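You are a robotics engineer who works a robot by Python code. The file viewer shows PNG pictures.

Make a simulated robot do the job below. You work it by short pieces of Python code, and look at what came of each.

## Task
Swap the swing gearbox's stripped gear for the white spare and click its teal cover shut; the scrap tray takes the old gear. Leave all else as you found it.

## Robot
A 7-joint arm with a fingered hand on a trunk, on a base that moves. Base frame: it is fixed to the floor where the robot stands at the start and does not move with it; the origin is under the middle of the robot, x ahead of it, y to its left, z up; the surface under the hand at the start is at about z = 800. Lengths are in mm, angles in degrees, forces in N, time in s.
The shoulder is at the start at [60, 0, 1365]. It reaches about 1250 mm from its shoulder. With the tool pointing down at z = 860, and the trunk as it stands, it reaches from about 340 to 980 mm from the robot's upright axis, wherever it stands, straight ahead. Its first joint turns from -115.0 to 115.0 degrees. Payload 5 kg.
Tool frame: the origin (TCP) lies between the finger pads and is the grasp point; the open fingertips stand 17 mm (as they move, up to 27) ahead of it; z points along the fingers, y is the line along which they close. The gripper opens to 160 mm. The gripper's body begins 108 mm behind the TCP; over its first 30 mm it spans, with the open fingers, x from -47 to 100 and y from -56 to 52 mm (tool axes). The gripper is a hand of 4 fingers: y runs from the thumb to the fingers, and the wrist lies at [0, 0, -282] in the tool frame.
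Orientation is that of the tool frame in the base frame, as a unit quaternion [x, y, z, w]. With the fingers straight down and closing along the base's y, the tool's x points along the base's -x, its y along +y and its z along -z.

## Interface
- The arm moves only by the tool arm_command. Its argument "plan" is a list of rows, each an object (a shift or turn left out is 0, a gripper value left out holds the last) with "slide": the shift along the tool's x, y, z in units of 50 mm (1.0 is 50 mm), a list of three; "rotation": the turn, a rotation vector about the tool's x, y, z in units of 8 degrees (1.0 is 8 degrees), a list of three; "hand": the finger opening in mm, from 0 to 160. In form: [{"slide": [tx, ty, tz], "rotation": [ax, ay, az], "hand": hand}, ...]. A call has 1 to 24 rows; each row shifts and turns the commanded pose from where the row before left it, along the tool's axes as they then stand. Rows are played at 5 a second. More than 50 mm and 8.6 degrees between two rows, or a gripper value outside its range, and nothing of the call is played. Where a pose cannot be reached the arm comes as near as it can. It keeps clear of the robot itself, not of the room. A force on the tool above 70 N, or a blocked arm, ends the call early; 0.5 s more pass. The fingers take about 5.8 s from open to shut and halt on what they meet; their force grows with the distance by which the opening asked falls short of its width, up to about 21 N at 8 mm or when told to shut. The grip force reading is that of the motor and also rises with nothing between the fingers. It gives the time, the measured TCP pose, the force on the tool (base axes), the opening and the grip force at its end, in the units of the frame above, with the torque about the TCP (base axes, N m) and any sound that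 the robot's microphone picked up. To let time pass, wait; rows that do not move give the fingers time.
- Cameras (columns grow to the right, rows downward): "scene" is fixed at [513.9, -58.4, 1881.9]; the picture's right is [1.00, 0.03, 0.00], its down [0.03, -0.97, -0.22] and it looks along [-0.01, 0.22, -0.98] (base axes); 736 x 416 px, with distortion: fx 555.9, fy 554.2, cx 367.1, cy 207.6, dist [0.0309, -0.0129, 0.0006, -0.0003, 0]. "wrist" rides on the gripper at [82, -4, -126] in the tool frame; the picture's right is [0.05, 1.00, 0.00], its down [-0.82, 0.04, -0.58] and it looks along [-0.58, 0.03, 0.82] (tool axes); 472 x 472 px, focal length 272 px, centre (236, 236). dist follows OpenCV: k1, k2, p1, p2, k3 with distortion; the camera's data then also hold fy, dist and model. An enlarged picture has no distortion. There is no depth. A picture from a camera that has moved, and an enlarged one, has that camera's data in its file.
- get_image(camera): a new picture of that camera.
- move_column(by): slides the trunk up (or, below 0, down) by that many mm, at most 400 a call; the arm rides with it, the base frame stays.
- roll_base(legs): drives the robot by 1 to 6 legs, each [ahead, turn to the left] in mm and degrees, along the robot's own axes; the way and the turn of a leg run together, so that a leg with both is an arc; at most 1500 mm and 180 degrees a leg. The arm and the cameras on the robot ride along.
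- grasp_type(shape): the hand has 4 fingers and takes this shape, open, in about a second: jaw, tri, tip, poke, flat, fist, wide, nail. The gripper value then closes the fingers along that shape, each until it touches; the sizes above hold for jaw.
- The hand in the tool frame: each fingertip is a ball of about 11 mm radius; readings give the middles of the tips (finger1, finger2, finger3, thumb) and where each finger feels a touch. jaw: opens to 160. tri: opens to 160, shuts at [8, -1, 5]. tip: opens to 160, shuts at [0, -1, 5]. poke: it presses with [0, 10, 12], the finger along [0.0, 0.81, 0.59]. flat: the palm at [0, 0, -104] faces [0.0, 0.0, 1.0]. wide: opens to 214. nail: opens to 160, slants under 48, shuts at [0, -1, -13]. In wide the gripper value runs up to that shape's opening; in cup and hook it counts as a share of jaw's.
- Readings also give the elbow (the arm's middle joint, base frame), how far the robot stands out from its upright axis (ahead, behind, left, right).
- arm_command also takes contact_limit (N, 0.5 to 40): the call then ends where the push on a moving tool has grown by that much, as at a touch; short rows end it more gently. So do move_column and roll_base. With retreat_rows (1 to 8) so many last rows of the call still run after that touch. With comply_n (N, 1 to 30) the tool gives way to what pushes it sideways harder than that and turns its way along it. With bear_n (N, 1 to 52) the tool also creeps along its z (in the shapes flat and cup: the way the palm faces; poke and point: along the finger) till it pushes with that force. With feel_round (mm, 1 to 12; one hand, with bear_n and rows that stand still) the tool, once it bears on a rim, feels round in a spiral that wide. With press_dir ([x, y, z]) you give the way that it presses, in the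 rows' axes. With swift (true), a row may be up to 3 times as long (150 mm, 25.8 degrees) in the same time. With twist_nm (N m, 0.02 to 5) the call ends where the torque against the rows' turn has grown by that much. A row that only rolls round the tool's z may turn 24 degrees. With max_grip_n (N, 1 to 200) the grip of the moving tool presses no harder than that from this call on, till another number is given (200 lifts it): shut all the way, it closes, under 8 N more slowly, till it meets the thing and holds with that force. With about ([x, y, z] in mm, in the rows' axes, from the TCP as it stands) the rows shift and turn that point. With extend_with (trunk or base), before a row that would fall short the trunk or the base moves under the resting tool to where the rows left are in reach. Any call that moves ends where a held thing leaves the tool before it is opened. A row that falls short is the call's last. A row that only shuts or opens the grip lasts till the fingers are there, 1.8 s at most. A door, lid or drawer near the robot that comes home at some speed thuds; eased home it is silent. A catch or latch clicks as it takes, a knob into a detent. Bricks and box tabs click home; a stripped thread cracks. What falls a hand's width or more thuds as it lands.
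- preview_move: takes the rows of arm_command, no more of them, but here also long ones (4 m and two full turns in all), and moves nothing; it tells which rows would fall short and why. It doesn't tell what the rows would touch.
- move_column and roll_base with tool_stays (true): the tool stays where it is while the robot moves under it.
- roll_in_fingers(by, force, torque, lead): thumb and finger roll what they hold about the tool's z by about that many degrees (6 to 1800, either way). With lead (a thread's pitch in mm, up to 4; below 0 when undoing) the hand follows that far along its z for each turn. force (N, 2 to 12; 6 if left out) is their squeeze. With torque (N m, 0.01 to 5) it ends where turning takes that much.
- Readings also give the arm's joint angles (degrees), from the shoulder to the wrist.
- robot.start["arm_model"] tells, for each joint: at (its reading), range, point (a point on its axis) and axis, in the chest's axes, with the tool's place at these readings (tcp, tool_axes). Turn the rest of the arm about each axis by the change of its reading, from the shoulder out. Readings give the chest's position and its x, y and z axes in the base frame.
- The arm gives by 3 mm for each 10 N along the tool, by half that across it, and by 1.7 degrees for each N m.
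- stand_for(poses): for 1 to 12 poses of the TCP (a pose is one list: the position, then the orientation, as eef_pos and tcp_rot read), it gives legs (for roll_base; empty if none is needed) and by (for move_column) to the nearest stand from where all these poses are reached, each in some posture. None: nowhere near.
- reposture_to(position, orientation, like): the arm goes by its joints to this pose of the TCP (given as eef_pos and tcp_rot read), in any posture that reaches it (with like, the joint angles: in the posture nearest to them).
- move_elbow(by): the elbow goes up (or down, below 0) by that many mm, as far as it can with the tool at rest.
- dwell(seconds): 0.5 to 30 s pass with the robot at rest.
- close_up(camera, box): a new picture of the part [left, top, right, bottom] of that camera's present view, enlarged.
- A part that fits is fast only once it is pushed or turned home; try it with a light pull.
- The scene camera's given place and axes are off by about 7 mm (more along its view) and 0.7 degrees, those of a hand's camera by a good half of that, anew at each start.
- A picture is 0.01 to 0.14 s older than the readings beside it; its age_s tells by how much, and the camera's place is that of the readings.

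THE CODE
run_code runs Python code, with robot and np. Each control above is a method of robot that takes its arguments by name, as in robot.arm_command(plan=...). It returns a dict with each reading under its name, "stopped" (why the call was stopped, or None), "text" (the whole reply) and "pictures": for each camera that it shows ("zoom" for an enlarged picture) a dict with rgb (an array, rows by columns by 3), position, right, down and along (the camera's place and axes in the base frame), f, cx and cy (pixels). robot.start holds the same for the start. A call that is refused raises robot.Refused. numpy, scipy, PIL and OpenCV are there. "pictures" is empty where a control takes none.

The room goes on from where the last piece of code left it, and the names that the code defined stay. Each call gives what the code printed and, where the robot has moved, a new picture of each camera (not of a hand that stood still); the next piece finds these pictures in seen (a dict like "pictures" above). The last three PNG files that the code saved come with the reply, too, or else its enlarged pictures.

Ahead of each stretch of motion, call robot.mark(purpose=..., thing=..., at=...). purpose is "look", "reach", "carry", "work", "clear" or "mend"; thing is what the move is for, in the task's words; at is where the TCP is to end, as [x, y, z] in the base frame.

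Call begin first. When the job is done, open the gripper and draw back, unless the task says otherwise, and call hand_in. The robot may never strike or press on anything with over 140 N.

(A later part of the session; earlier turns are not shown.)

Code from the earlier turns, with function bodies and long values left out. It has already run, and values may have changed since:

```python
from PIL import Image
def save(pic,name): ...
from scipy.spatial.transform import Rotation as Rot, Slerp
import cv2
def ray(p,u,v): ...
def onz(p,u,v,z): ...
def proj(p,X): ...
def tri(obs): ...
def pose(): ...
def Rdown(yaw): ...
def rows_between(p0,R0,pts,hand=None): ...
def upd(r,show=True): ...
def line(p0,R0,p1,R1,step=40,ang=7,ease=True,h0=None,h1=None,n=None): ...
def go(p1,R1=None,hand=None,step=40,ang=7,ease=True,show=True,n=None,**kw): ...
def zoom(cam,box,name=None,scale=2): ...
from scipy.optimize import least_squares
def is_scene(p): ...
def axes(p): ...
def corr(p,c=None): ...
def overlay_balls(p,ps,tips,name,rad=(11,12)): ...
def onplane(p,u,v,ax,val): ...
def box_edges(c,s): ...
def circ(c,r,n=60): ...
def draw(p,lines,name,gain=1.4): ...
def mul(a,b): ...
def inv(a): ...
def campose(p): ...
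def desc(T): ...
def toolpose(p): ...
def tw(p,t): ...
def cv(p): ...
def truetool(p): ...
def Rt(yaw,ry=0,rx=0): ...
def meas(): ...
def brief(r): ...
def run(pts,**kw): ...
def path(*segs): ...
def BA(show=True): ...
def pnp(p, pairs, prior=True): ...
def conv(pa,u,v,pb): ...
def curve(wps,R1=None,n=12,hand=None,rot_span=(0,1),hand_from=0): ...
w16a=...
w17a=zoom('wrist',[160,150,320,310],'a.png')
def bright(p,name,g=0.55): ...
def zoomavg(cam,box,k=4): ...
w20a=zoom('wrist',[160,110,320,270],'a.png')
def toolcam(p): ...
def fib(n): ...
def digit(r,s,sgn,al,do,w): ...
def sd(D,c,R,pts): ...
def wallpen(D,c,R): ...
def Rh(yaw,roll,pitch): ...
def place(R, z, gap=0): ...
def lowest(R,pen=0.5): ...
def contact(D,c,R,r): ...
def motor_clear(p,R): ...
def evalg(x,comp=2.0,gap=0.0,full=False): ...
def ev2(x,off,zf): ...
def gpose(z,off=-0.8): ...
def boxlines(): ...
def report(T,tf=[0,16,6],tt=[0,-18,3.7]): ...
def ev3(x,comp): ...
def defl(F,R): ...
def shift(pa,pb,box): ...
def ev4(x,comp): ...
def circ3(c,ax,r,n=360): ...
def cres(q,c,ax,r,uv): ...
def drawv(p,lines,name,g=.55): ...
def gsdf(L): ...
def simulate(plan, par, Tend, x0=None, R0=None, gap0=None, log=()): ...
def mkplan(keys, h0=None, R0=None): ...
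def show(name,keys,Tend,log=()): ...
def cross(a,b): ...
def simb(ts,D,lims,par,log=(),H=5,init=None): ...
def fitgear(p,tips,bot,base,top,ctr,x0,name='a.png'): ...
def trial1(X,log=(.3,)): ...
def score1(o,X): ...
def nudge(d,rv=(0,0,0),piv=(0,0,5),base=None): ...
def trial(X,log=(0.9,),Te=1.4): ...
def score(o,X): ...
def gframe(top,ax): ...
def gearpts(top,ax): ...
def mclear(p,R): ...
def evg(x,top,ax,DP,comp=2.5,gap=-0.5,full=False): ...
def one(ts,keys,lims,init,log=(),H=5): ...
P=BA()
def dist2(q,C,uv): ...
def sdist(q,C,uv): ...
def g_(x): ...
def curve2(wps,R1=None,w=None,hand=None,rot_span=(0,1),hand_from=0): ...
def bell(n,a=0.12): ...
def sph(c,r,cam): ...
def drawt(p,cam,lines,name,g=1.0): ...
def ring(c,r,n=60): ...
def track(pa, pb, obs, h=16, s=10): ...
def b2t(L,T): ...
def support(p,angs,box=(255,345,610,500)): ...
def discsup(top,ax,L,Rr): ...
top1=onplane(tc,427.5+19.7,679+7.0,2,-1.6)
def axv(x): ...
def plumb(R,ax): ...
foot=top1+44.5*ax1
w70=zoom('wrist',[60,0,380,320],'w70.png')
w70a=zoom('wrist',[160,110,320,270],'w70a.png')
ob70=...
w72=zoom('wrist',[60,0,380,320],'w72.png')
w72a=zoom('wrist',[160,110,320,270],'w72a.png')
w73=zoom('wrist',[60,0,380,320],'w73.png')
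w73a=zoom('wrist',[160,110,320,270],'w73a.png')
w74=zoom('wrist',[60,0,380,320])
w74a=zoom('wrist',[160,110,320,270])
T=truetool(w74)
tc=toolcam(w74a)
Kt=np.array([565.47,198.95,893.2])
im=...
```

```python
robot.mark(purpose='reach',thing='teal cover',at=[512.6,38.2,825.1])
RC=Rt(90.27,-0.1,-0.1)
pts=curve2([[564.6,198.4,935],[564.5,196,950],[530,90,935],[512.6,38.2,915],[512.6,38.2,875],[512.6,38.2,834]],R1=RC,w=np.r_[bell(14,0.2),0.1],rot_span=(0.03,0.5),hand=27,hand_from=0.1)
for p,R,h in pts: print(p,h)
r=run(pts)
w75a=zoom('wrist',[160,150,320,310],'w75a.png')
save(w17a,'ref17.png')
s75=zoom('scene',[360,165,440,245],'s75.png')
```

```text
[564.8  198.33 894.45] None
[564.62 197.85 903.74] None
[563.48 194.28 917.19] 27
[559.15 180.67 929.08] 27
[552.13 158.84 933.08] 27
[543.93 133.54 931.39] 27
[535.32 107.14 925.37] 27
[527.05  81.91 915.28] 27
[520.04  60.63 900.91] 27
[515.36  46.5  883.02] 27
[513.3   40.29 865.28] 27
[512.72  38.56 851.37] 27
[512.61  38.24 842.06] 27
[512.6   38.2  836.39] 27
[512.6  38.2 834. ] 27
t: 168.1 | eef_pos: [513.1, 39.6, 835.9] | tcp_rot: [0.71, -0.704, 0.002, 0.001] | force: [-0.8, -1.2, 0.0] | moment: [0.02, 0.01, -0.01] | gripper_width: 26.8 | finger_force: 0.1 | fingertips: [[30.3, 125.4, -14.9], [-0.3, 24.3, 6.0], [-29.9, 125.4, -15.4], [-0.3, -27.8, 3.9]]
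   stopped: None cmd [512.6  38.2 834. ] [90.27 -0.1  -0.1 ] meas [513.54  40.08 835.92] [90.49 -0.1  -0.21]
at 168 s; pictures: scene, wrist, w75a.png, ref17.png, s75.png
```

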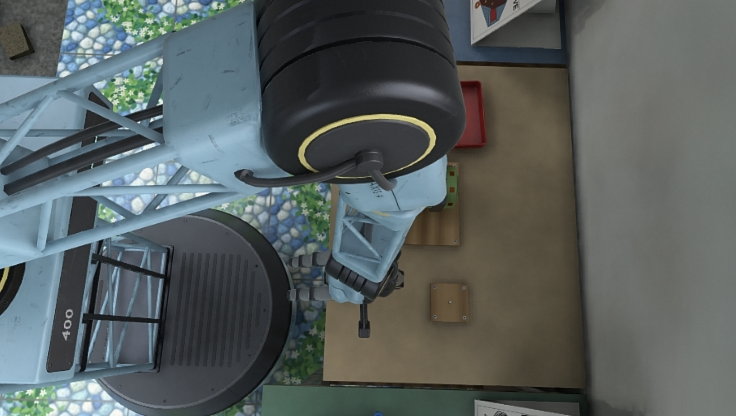

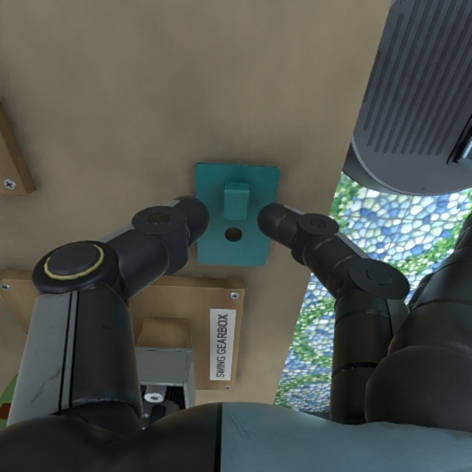

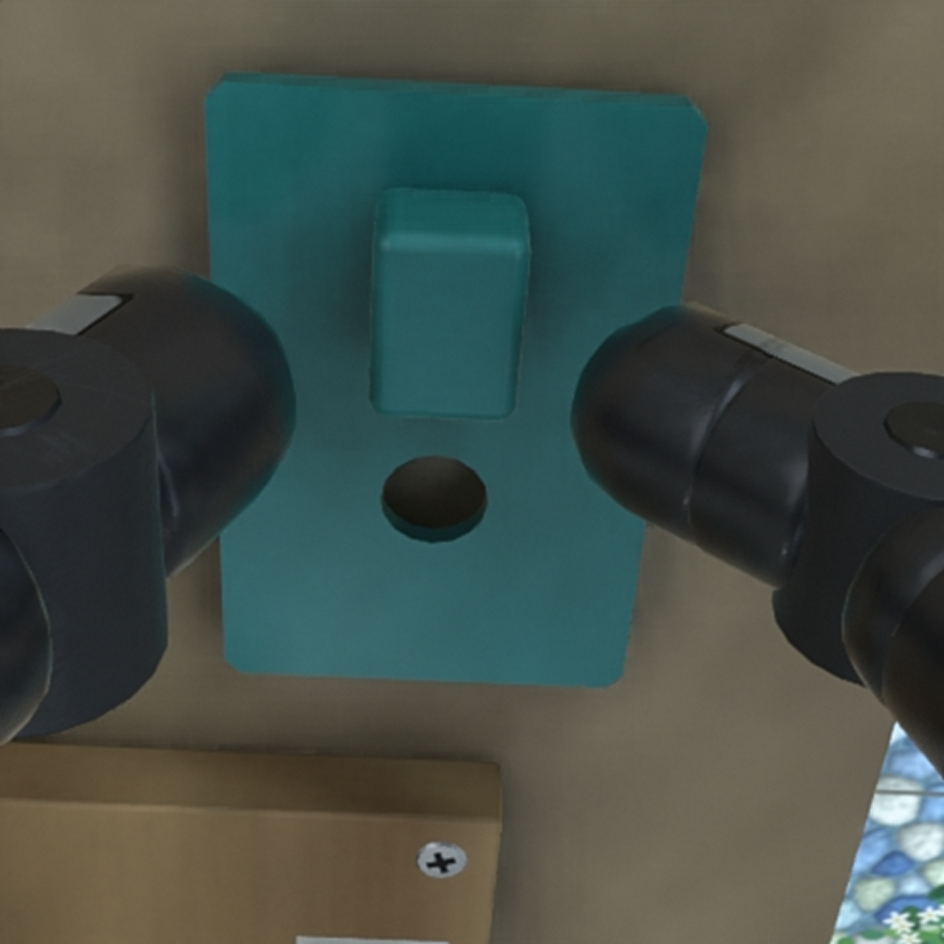

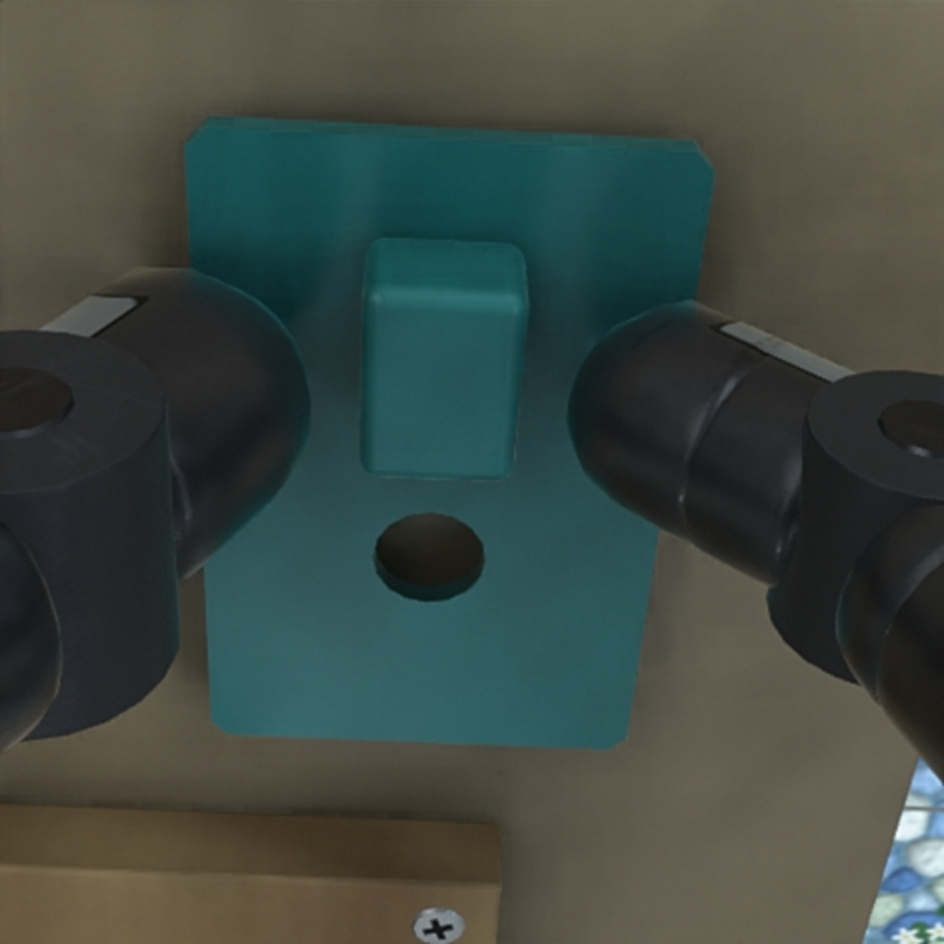

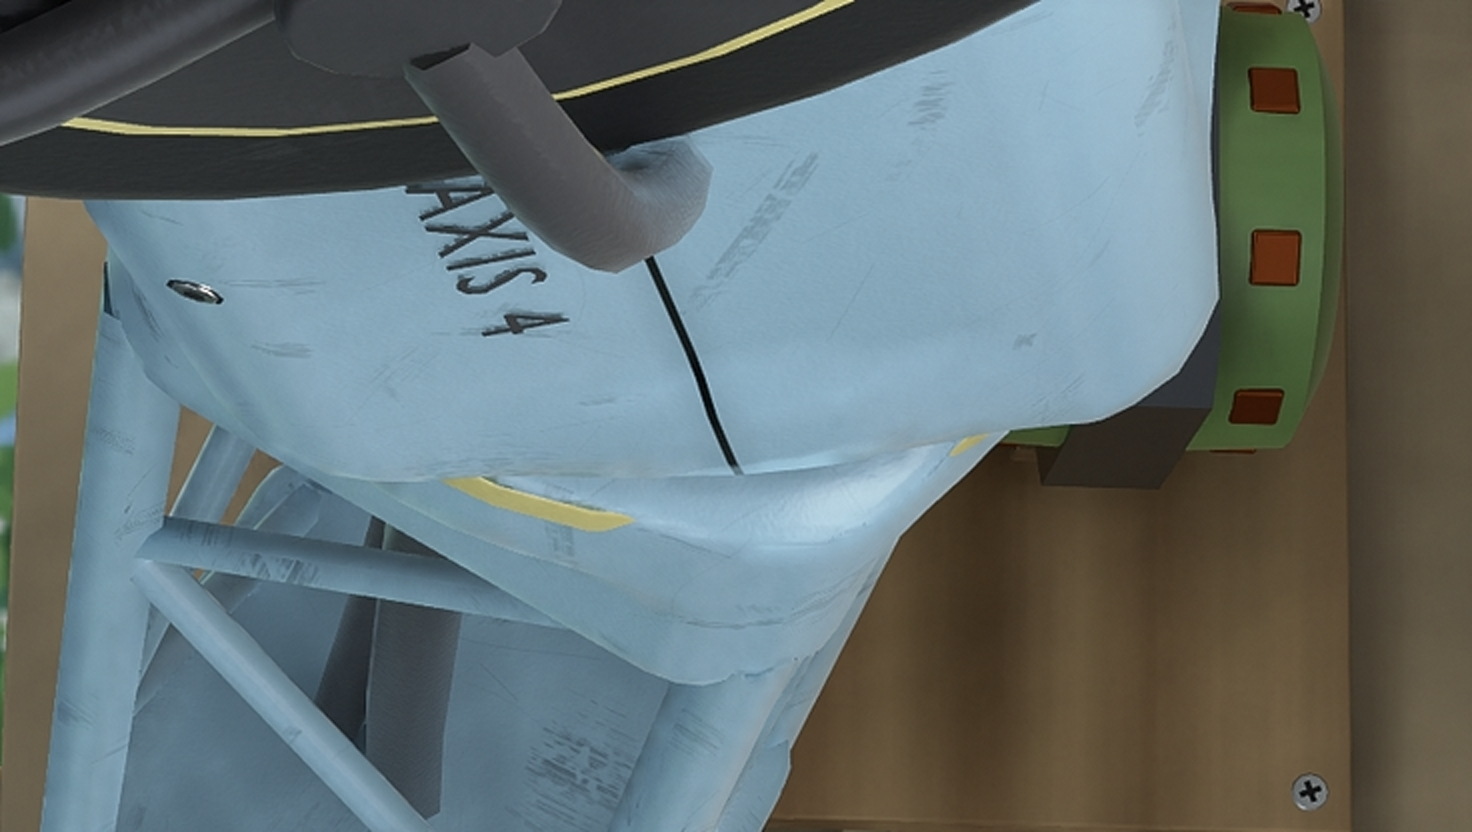

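```python
tcc=toolcam(w17a)
ref=[(186,150),(714,172),(429,557),(215,727),(622,742)]
now=[(206,101),(707,123),(434.5,499.5),(228,666),(617,680)]
Xr=np.array([onplane(tcc,u,v,2,19.2) for u,v in ref]); print(Xr)
def relpose(Xr,now,pri=0.3):
    f=lambda x:np.r_[np.concatenate([proj(tcc,Rot.from_rotvec(x[3:],degrees=True).apply(X)+x[:3])-q for X,q in zip(Xr,now)]),x[3:5]/pri]
    s=least_squares(f,np.zeros(6)); print('rel',s.x,np.abs(s.fun).max()); return s.x
x=relpose(Xr,now)
w75=zoom('wrist',[0,0,472,472])
c=pnp(w75,[(P['b_s4'],*conv(w75a,441.5,861.5,w75))])
w75b=zoomavg('wrist',[125,340,205,420]); 
tcb=toolcam(w75b); T=truetool(w75); print(desc(T))
drawt(w75b,tcb,[b2t(L,T) for L in [ring(Kt-[0,0,28.5],17.3),ring(Kt-[0,0,28.5],6),ring(P['hub'],7)]+boxlines()[:2]],'d.png',2.2)
```

```text
[[ 20.11 -26.05  19.2 ]
 [ 20.35  25.72  19.2 ]
 [-28.55  -0.28  19.2 ]
 [-56.59 -25.93  19.2 ]
 [-56.68  25.3   19.2 ]]
rel [ 0.71  0.67 10.85  0.22 -0.03  0.2 ] 1.2494814344719316
pnp [ 0.62 -0.63  0.14  0.04  0.04 -0.01] [ 0.88 -0.9 ]
(array([513.3,  40. , 835.4]), array([90.51, -0.1 , -0.22]))
at 168 s; pictures: d.png
```

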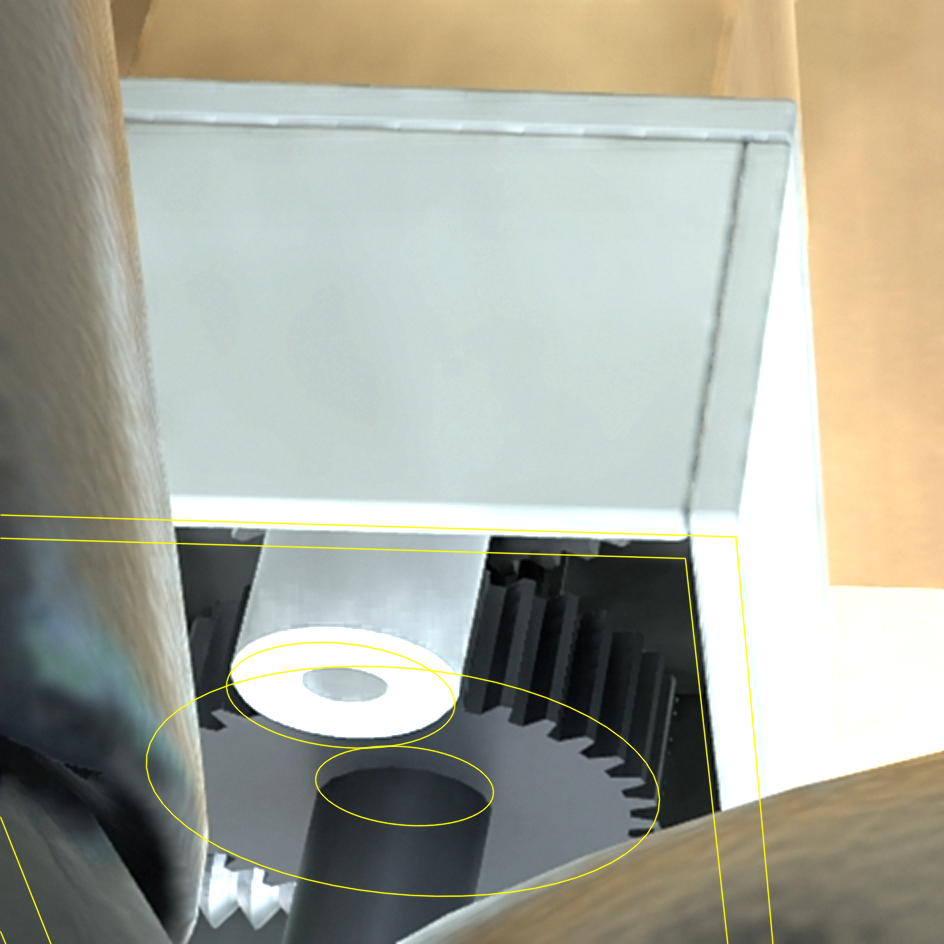

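```python
import os,glob
for k,v in list(globals().items()):
    if isinstance(v,dict) and 'rgb' in v and k[0] in 'ws' and k[1:2].isdigit():
        n=int(''.join(ch for ch in k if ch.isdigit()))
        if n<24: print(k,np.asarray(v['rgb']).shape,np.round(v['position']),round(v['f']),round(v['cx']),round(v['cy']))
print(os.getcwd()); print(sorted(glob.glob('*.png'),key=os.path.getmtime)[:200])
```

```text
w1 (472, 472, 3) [ 554. -116. 1145.] 272 236 236
w2 (472, 472, 3) [ 561.   62. 1083.] 272 236 236
w2a (944, 944, 3) [ 561.   62. 1083.] 2374 577 752
w2b (944, 944, 3) [ 561.   62. 1083.] 986 585 603
w2c (944, 944, 3) [ 561.   62. 1083.] 1282 500 548
w3a (944, 944, 3) [ 572.   87. 1036.] 1602 507 507
w3b (944, 944, 3) [ 572.   87. 1036.] 855 617 617
w4a (944, 944, 3) [ 569.   88. 1019.] 1602 448 507
w5a (944, 944, 3) [ 569.   90. 1020.] 1602 448 507
w6a (944, 944, 3) [ 567.   89. 1030.] 1602 448 507
w7a (944, 944, 3) [ 570.   89. 1044.] 1602 448 625
w7b (944, 944, 3) [ 570.   89. 1044.] 916 627 593
w7c (944, 944, 3) [ 570.   89. 1044.] 2849 503 1112
w8a (944, 944, 3) [ 570.   90. 1019.] 1602 448 507
w9a (944, 944, 3) [ 570.   89. 1020.] 1602 448 507
w10a (944, 944, 3) [ 569.   89. 1029.] 1602 448 507
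w11a (944, 944, 3) [ 568.   89. 1019.] 1602 448 507
w12a (944, 944, 3) [ 568.   89. 1028.] 1602 448 507
w13a (944, 944, 3) [ 568.   89. 1039.] 1602 448 507
w14a (944, 944, 3) [ 568.   89. 1054.] 1602 448 507
w15a (944, 944, 3) [516. -41. 965.] 1602 448 507
w16a (944, 944, 3) [517. -43. 952.] 1602 448 507
w17a (944, 944, 3) [517. -43. 952.] 1602 448 507
w18a (944, 944, 3) [ 564.   56. 1061.] 1602 448 507
w18b (944, 944, 3) [ 564.   56. 1061.] 916 593 492
w18c (944, 944, 3) [ 564.   56. 1061.] 3245 586 550
w19a (944, 944, 3) [ 569.  116. 1045.] 1602 448 802
w19b (944, 944, 3) [ 569.  116. 1045.] 884 605 671
w19c (944, 944, 3) [ 569.  116. 1045.] 3245 514 1410
w20a (944, 944, 3) [ 570.  118. 1017.] 1602 448 743
w21a (944, 944, 3) [ 570.  118. 1017.] 1602 448 743
w22a (944, 944, 3) [ 569.  117. 1036.] 1602 448 802
w23a (944, 944, 3) [ 569.  118. 1058.] 1602 448 861
/workdir/runs/start0
['b.png', 'c.png', 'a.png', 'w52a.png', 's52.png', 'w53a.png', 'w54a.png', 'w55a.png', 'w55.png', 'w56.png', 's56.png', 'w57.png', 'w58.png', 'w59.png', 'w59a.png', 'w60a.png', 'w61a.png', 'w62.png', 'w62a.png', 'w63.png', 'w63a.png', 'w64.png', 'w64a.png', 'w65.png', 'w65a.png', 'w66.png', 's66.png', 'w67a.png', 'w68a.png', 'w69a.png', 'w69b.png', 'm.png', 'w70.png', 'w70a.png', 'w71.png', 'w71a.png', 'w72.png', 'w72a.png', 'w73.png', 'w73a.png', 'e.png', 'w75a.png', 'ref17.png', 's75.png', 'd.png']
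at 168 s; pictures: none, as the robot has not moved
```

```python
ob74=[(X,*conv(w74,u,v,w74a)) for X,u,v in track(w70,w74,ob70[1:5])]
o20=track(w74a,w20a,ob74,h=24,s=20)
print(o20)
o20=[o for o in o20 if o[0] is not P['hub']]+[(P['hub'],289.5*944/600,205.5*944/600)]
pnp(w20a,o20); pnp(w74a,ob74)
def ortho(p,z,x0=535,x1=595,y0=160,y1=230,s=12,g=2.2):
    c=cv(p); src=np.float32([proj(c,np.array([x,y,z],float)) for x,y in [(x0,y1),(x1,y1),(x1,y0),(x0,y0)]])
    dst=np.float32([[0,0],[(x1-x0)*s,0],[(x1-x0)*s,(y1-y0)*s],[0,(y1-y0)*s]])
    im=cv2.warpPerspective(np.clip(p['rgb']*g,0,255).astype(np.uint8),cv2.getPerspectiveTransform(src,dst),((x1-x0)*s,(y1-y0)*s))
    for rr in (17.3,6): cv2.circle(im,(int((565.45-x0)*s*16),int((y1-198.9)*s*16)),int(rr*s*16),(255,255,0),1,cv2.LINE_AA,4)
    return im
pnp(w75b,[(P['rim_i4'],688,539),(P['box_b4'],796,101),(P['hub'],345,684),(P['b_s4'],*conv(w75a,441.5,861.5,w75b))])
Image.fromarray(np.hstack([ortho(w20a,866),ortho(w74a,866),ortho(w75b,866)])).save('d.png')
```

```text
[542.63 150.77 871.97] [650.67 386.41] 0.99
   [588.31 150.89 871.94] [393.59 375.71] 0.99
   [565.39 172.9  870.36] [516.64 496.08] 0.96
   [591.27 148.14 845.24] [385.47 326.47] 0.97
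   [542.63 150.77 871.97] [727.68 103.68] 0.99
   [588.31 150.89 871.94] [211.59  75.67] 0.97
   [565.39 172.9  870.36] [458.68 321.22] 0.73
   [591.27 148.14 845.24] [191.67  -1.16] 0.29
[(array([542.63, 150.77, 871.97]), np.float64(727.6785928676907), np.float64(103.67530647893159)), (array([588.31, 150.89, 871.94]), np.float64(211.5893557399058), np.float64(75.66592600204551))]
pnp [ 0.97  0.87 -0.75 -0.03  0.04  0.01] [ 0.16  0.01 -1.05 -0.72  1.32  1.08]
pnp [-0.13 -0.32 -0.45 -0.03  0.03  0.03] [-0.18 -1.08 -1.34 -2.   -0.57  2.29  2.28  1.03]
pnp [ 0.7  -0.87 -2.61  0.14  0.08 -0.08] [-0.96  3.84 -1.12  3.4   1.52 -3.48  0.83 -4.55]
at 168 s; pictures: none, as the robot has not moved
```

View /workdir/runs/start0/d.png

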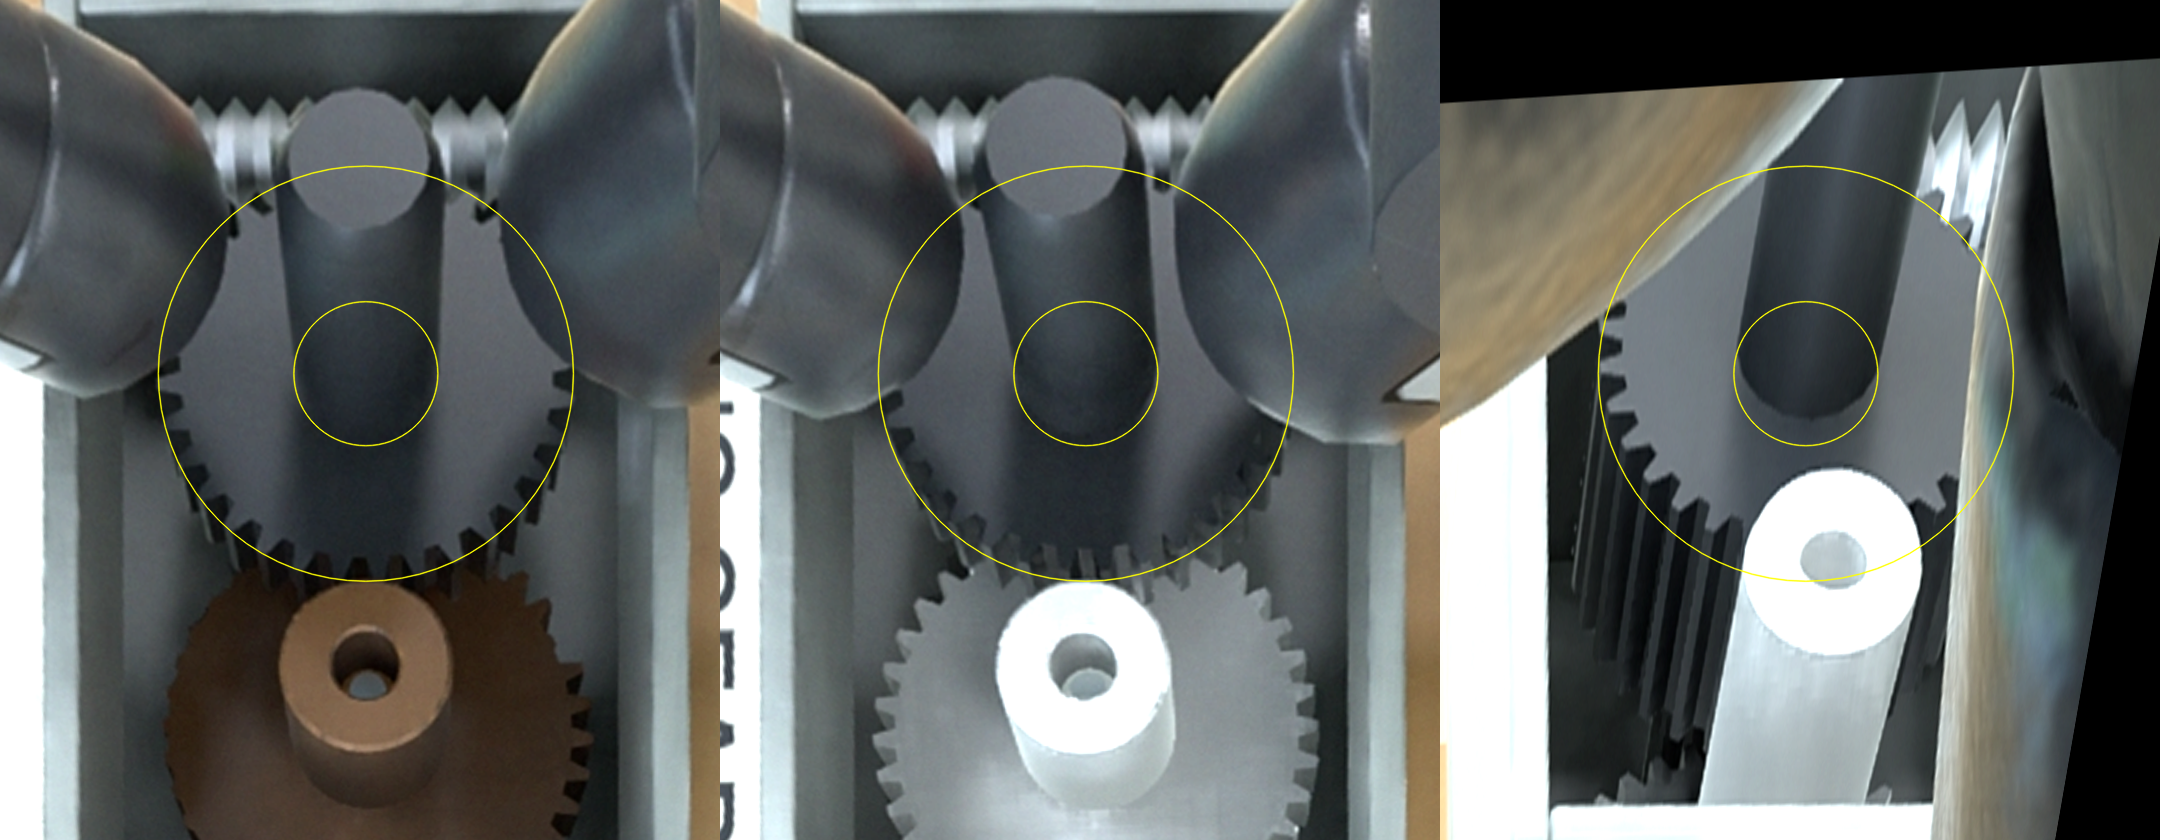

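```python
RC=Rt(90.15,-0.15,-0.1)
r=run(path(dict(p=[512.3,37.9,827],R=RC,n=3,hand=21),dict(p=[512.3,37.9,824.2],n=3,hand=21)),contact_limit=1.5)
w76a=zoom('wrist',[160,150,320,310],'w76a.png')
def covobs(p,refp=None):
    refp=w17a if refp is None else refp
    bx=[(170,105,230,175),(670,128,728,195),(365,503,495,612),(200,700,250,748),(590,710,640,760)]
    out=[]
    for (u,v),b in zip(ref,bx):
        s=shift(refp,p,b); out.append((u+s[0],v+s[1])); print(s,end=' ')
    print(); return out
x=relpose(Xr,covobs(w76a))
```

```text
t: 169.7 | eef_pos: [514.3, 38.4, 826.4] | tcp_rot: [0.71, -0.704, 0.002, 0.001] | force: [0.7, 0.6, -0.3] | moment: [-0.01, 0.0, -0.01] | gripper_width: 20.6 | finger_force: 0.1 | fingertips: [[30.1, 123.6, -14.4], [0.1, 21.8, 6.4], [-29.9, 125.4, -15.4], [0.7, -24.8, 4.3]]
   stopped: None cmd [512.3  37.9 824.2] [90.15 -0.15 -0.1 ] meas [514.1   38.11 825.9 ] [90.51 -0.12 -0.22]
(15.4, -9.4, 0.91) (3.6, -3.6, 0.93) (3.8, -3.6, 0.99) (-1.9, -10.2, 0.53) (3.6, -4.6, 0.96) 
rel [-0.04  0.69  1.91 -0.18 -0.56  0.66] 4.206079661682907
at 170 s; pictures: scene, wrist, w76a.png
```

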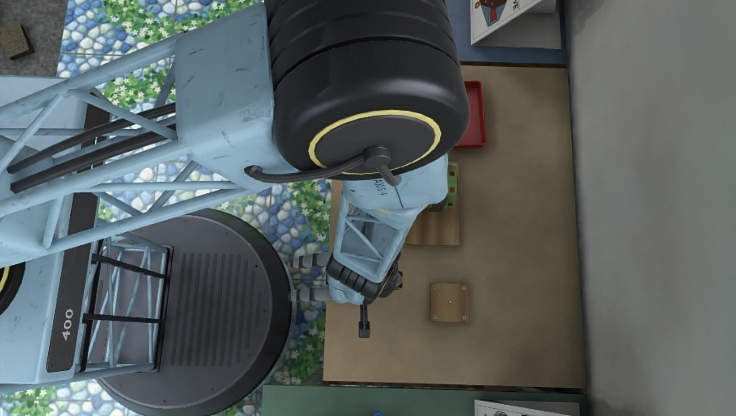

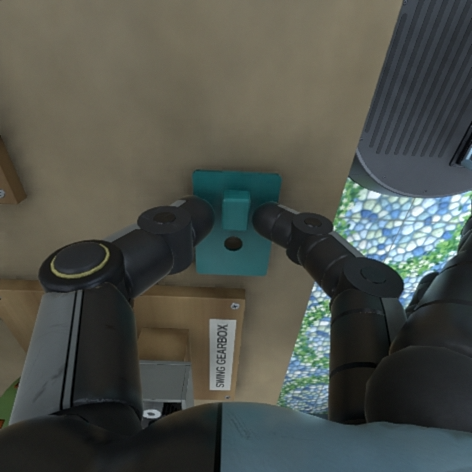

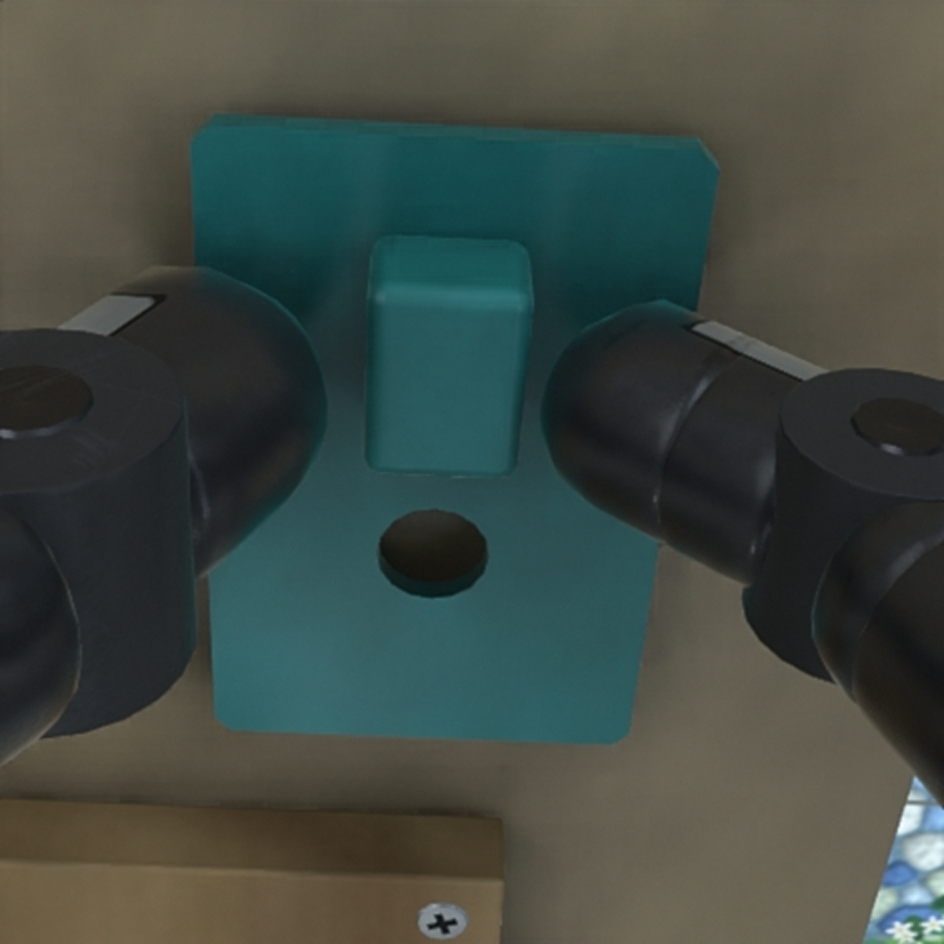

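```python
r=run(path(dict(d=[-0.6,0,-0.9],n=2,hand=21),dict(n=3,hand=0)),max_grip_n=11)
w77a=zoom('wrist',[160,150,320,310],'w77a.png')
def tealm(p):
    a=p['rgb'].astype(np.float32); m=np.clip(((a[...,1]+a[...,2])/2-a[...,0])/(a.sum(2)+1)*1500+60,0,255).astype(np.uint8)
    q=dict(p); q['rgb']=np.dstack([m]*3); return q
x=relpose(Xr,covobs(tealm(w77a),tealm(w17a)))
x=relpose(Xr,covobs(tealm(w16a),tealm(w17a)))
```

```text
t: 171.6 | eef_pos: [511.3, 39.1, 825.5] | tcp_rot: [0.71, -0.704, 0.002, 0.001] | force: [0.9, 0.3, 0.4] | mean force: [-0.08, -0.1, 0.1] | moment: [0.01, 0.0, 0.0] | gripper_width: 14.5 | finger_force: 11.1 | fingertips: [[29.6, 104.4, 0.5], [-0.2, 15.8, 5.2], [-30.2, 104.7, -1.7], [0.3, -18.4, 3.6]] | touch: [-, [-0.2, 7.7, 5.7], -, [0.8, -8.0, 5.3]]
   stopped: None cmd [511.7  37.9 823.3] [90.15 -0.15 -0.1 ] meas [511.83  39.   824.99] [90.48 -0.14 -0.23]
(-5.4, 3.6, 1.0) (-3.4, 1.8, 1.0) (-0.8, 2.4, 0.99) (1.6, 0.9, 1.0) (2.6, 2.4, 1.0) 
rel [-0.11 -0.45 -0.49 -0.46  0.21 -0.48] 1.545388788416594
(-2.4, -0.2, 1.0) (-2.4, 0.4, 1.0) (-2.8, 0.2, 0.99) (-2.6, -0.4, 0.99) (-2.6, 0.4, 1.0) 
rel [-0.02 -0.27 -0.01 -0.04  0.01  0.07] 0.21087489399559445
at 172 s; pictures: scene, wrist, w77a.png
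```

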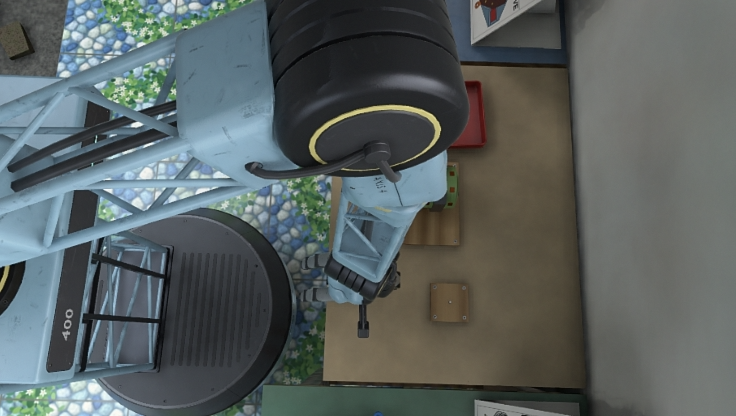

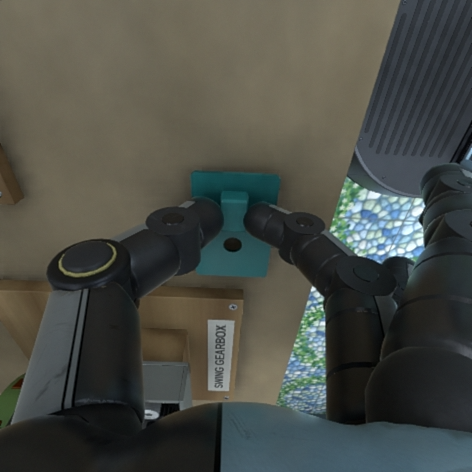

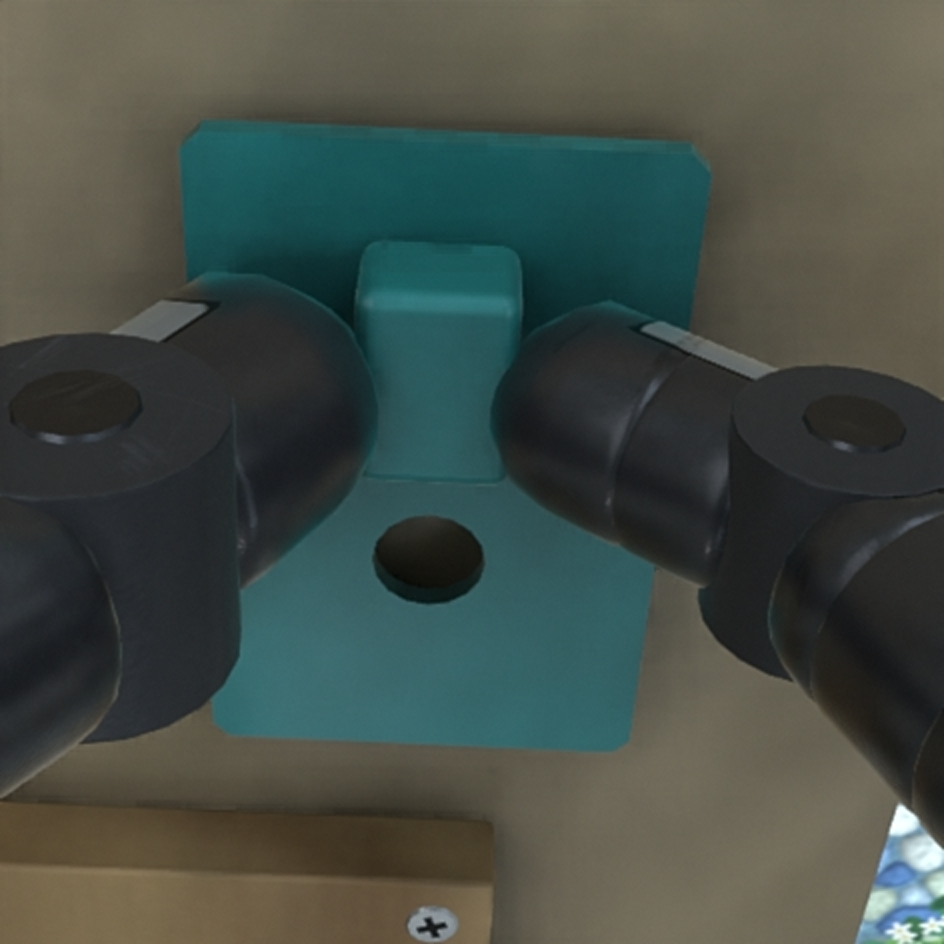

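```python
robot.mark(purpose='carry',thing='teal cover',at=[564.8,170.7,893.8])
r=run(path(dict(d=[0,0,1.5],n=1),dict(d=[0,0,6],n=2)))
w78a=zoom('wrist',[160,150,320,310])
x78=relpose(Xr,covobs(tealm(w78a),tealm(w17a)),pri=1.0)
if abs(x78[2])<1.2 and np.abs(x78[3:]).max()<2:
    tg=np.array([564.8,170.6,919.0])
    pts=curve2([[511.7,37.9,900],[515,42,955],[555,125,950],[tg[0],tg[1],950],[tg[0],tg[1],940],tg],R1=Rt(89.8,0,0),w=np.r_[bell(17,0.15),0.08])
    for p,R,h in pts: print(p)
    r=run(pts)
w79a=zoom('wrist',[160,150,320,310],'w79a.png')
w79=zoom('wrist',[60,0,380,320],'w79.png')
x79=relpose(Xr,covobs(tealm(w79a),tealm(w17a)),pri=1.0)
o=track(w70,w79,[ob70[i] for i in (0,1,2,4,5)],s=14)
```

```text
t: 172.6 | eef_pos: [512.4, 39.3, 832.2] | tcp_rot: [0.71, -0.704, 0.002, 0.001] | force: [-0.3, 0.1, 0.5] | moment: [-0.02, 0.01, 0.04] | gripper_width: 14.5 | finger_force: 11.3 | fingertips: [[30.0, 95.0, 5.3], [-0.2, 15.8, 5.2], [-30.9, 95.6, 4.3], [0.3, -18.4, 3.6]] | touch: [-, [0.6, 8.1, 4.5], -, [-0.2, -7.2, 5.1]]
   stopped: None cmd [511.7  37.9 830.8] [90.15 -0.15 -0.1 ] meas [512.87  38.76 832.28] [90.48 -0.14 -0.2 ]
(-4.8, 2.4, 1.0) (-2.6, 1.4, 1.0) (0.6, 0.8, 0.97) (2.6, -1.4, 1.0) (2.6, -0.1, 1.0) 
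rel [-0.11 -0.5  -0.47 -0.78  0.54 -0.52] 0.7838855095488918
[511.7   37.91 834.25]
[511.73  37.95 839.92]
[511.85  38.14 848.58]
[512.22  38.8  860.51]
[513.21  40.69 875.55]
[515.47  45.2  892.87]
[519.75  54.21 910.52]
[526.21  68.49 925.49]
[533.98  86.48 935.93]
[541.91 105.78 942.04]
[549.22 124.53 944.74]
[555.45 141.48 944.76]
[560.3  155.65 942.33]
[563.47 165.75 937.  ]
[564.62 169.86 929.61]
[564.79 170.54 923.99]
[564.8  170.6  920.55]
[564.8 170.6 919. ]
t: 176.7 | eef_pos: [566.2, 171.2, 920.5] | tcp_rot: [-0.707, 0.707, 0.002, 0.0] | force: [-0.8, -0.4, -0.7] | moment: [0.01, -0.09, -0.02] | gripper_width: 14.5 | finger_force: 10.8 | fingertips: [[30.0, 95.0, 5.3], [-0.2, 15.8, 5.2], [-30.0, 94.8, 5.2], [0.3, -18.4, 3.6]] | touch: [-, [0.1, 7.8, 5.1], -, [-0.1, -7.5, 5.3]]
   stopped: None cmd [564.8 170.6 919. ] [89.8  0.  -0. ] meas [566.07 170.63 920.02] [90.02  0.13  0.16]
(-5.1, 2.4, 1.0) (-3.9, 1.9, 0.98) (-0.2, 3.4, 0.74) (3.4, -2.6, 1.0) (1.6, -0.4, 1.0) 
rel [-0.28 -0.65 -0.29 -1.02  0.54 -0.56] 2.677931221690642
   [508.5  123.62 811.78] [737.29 304.88] 0.95
   [542.63 150.77 871.97] [625.41 476.17] 0.93
   [588.31 150.89 871.94] [422.63 466.87] 0.92
   [591.27 148.14 845.24] [419.13 418.27] 0.98
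   [539.73 148.09 845.36] [630.11 428.32] 0.82
at 177 s; pictures: scene, wrist, w79a.png, w79.png
```

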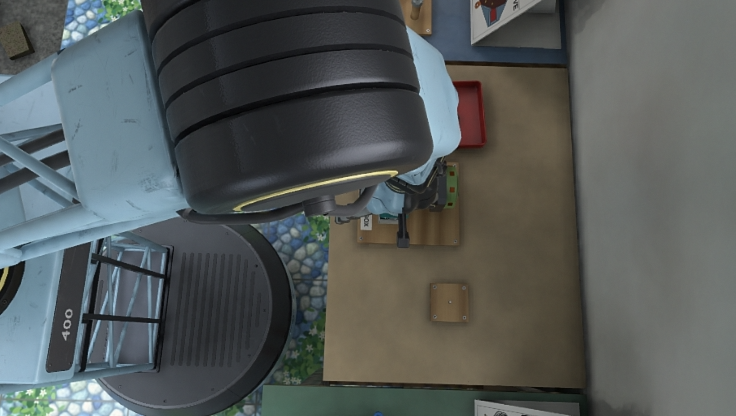

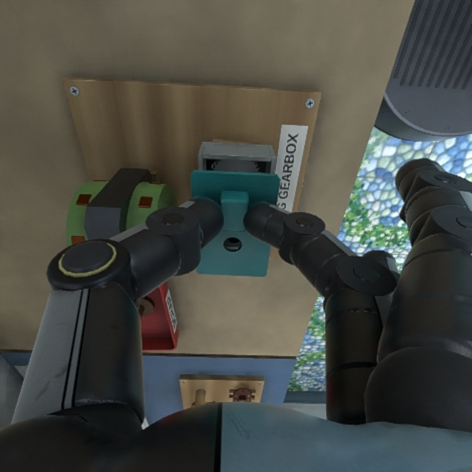

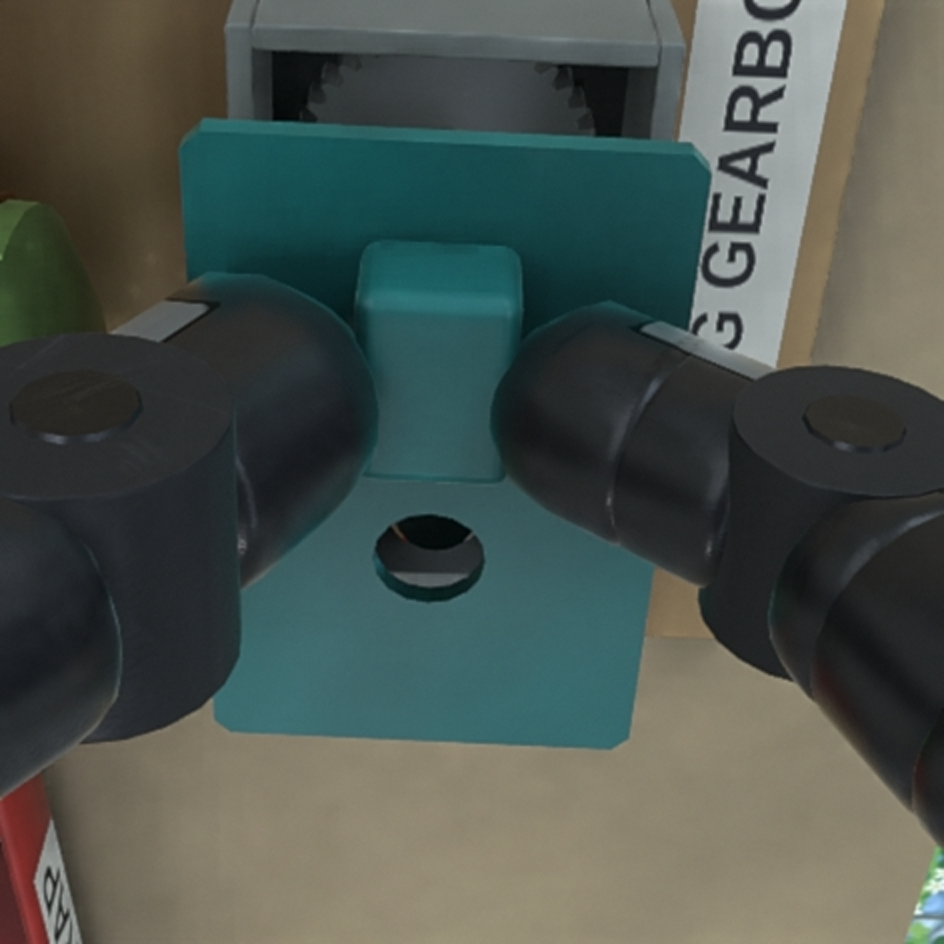

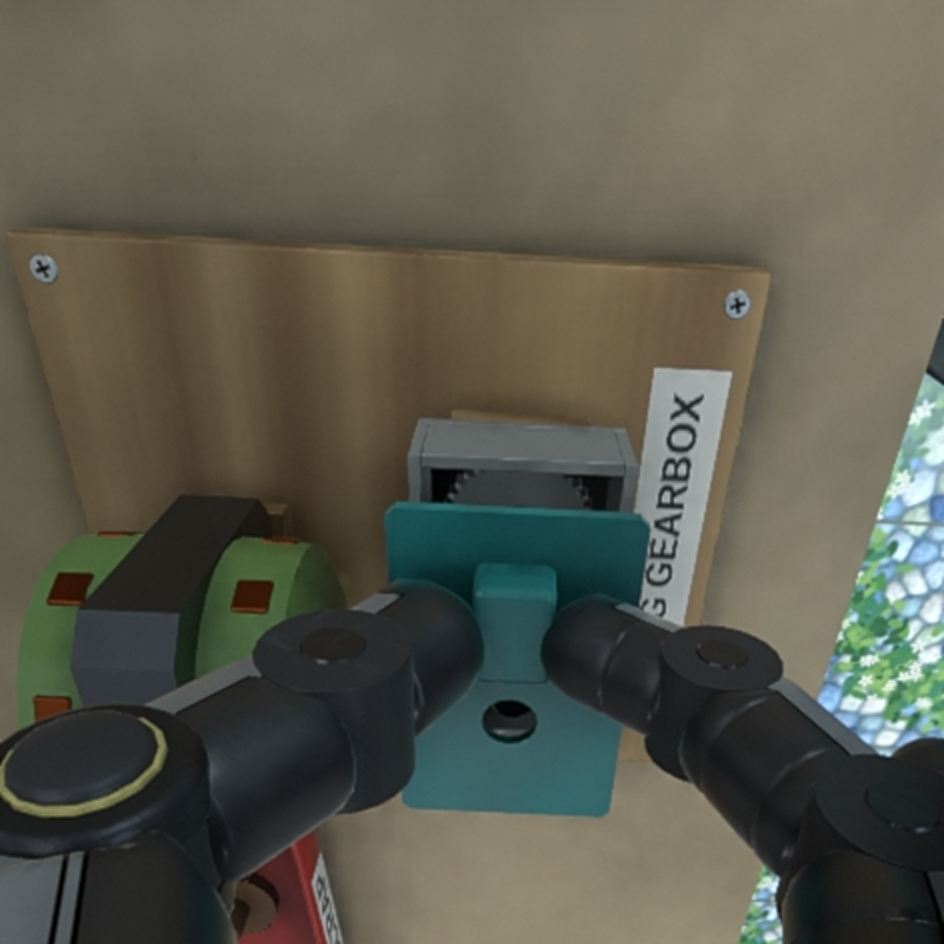

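```python
ob79=o+[(P['b_s3'],43,269)]
pnp(w79,ob79); T=truetool(w79); print(desc(T))
def covpose(p,T):
    ob=covobs(tealm(p),tealm(w17a)); idx=[0,1,3,4]
    x=relpose(Xr[idx],[ob[i] for i in idx],pri=1.0)
    B=T[0]+T[1].apply(Rot.from_rotvec(x[3:],degrees=True).apply(Xr)+x[:3]); return B
B=covpose(w79a,T); print(B)
# the seated reference
ob79a=[(X,*conv(w79,u,v,w79a)) for X,u,v in ob79]
print({k:P[k] for k in P if k.startswith(('cv','blk'))})
tc=toolcam(w79a)
kt=T[1].inv().apply(np.array([565.45,199.3,893.4])-T[0])
drawt(w79a,tc,[ring(kt,4.8)],'d.png',2)
w79c=zoom('wrist',[203,215,263,275]); drawt(w79c,toolcam(w79c),[ring(kt,4.8),b2t(ring(B[2],6.4),T)],'e.png',2)
```

```text
pnp [-0.37  0.73  0.15 -0.01  0.    0.05] [ 2.35 -1.12 -0.32  0.66 -0.19  0.89  1.42  0.5  -3.83  0.46  0.46 -1.04]
(array([566.28, 170.77, 919.85]), array([90.  ,  0.12,  0.17]))
(-5.1, 2.4, 1.0) (-3.9, 1.9, 0.98) (-0.2, 3.4, 0.74) (3.4, -2.6, 1.0) (1.6, -0.4, 1.0) 
rel [-0.3  -0.66 -0.11 -1.02  0.53 -0.55] 1.0154012668202785
[[592.79 151.09 900.38]
 [541.04 150.35 901.4 ]
 [566.55 199.49 900.58]
 [591.92 227.77 899.9 ]
 [540.71 227.37 900.91]]
{'cv1': array([539.37, 227.88, 874.82]), 'cv2': array([591.38, 227.97, 874.72]), 'cv3': array([591.55, 148.23, 874.69]), 'cv4': array([539.71, 148.11, 874.89]), 'blk': array([565.39, 168.97, 887.09])}
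at 177 s; pictures: d.png, e.png
```

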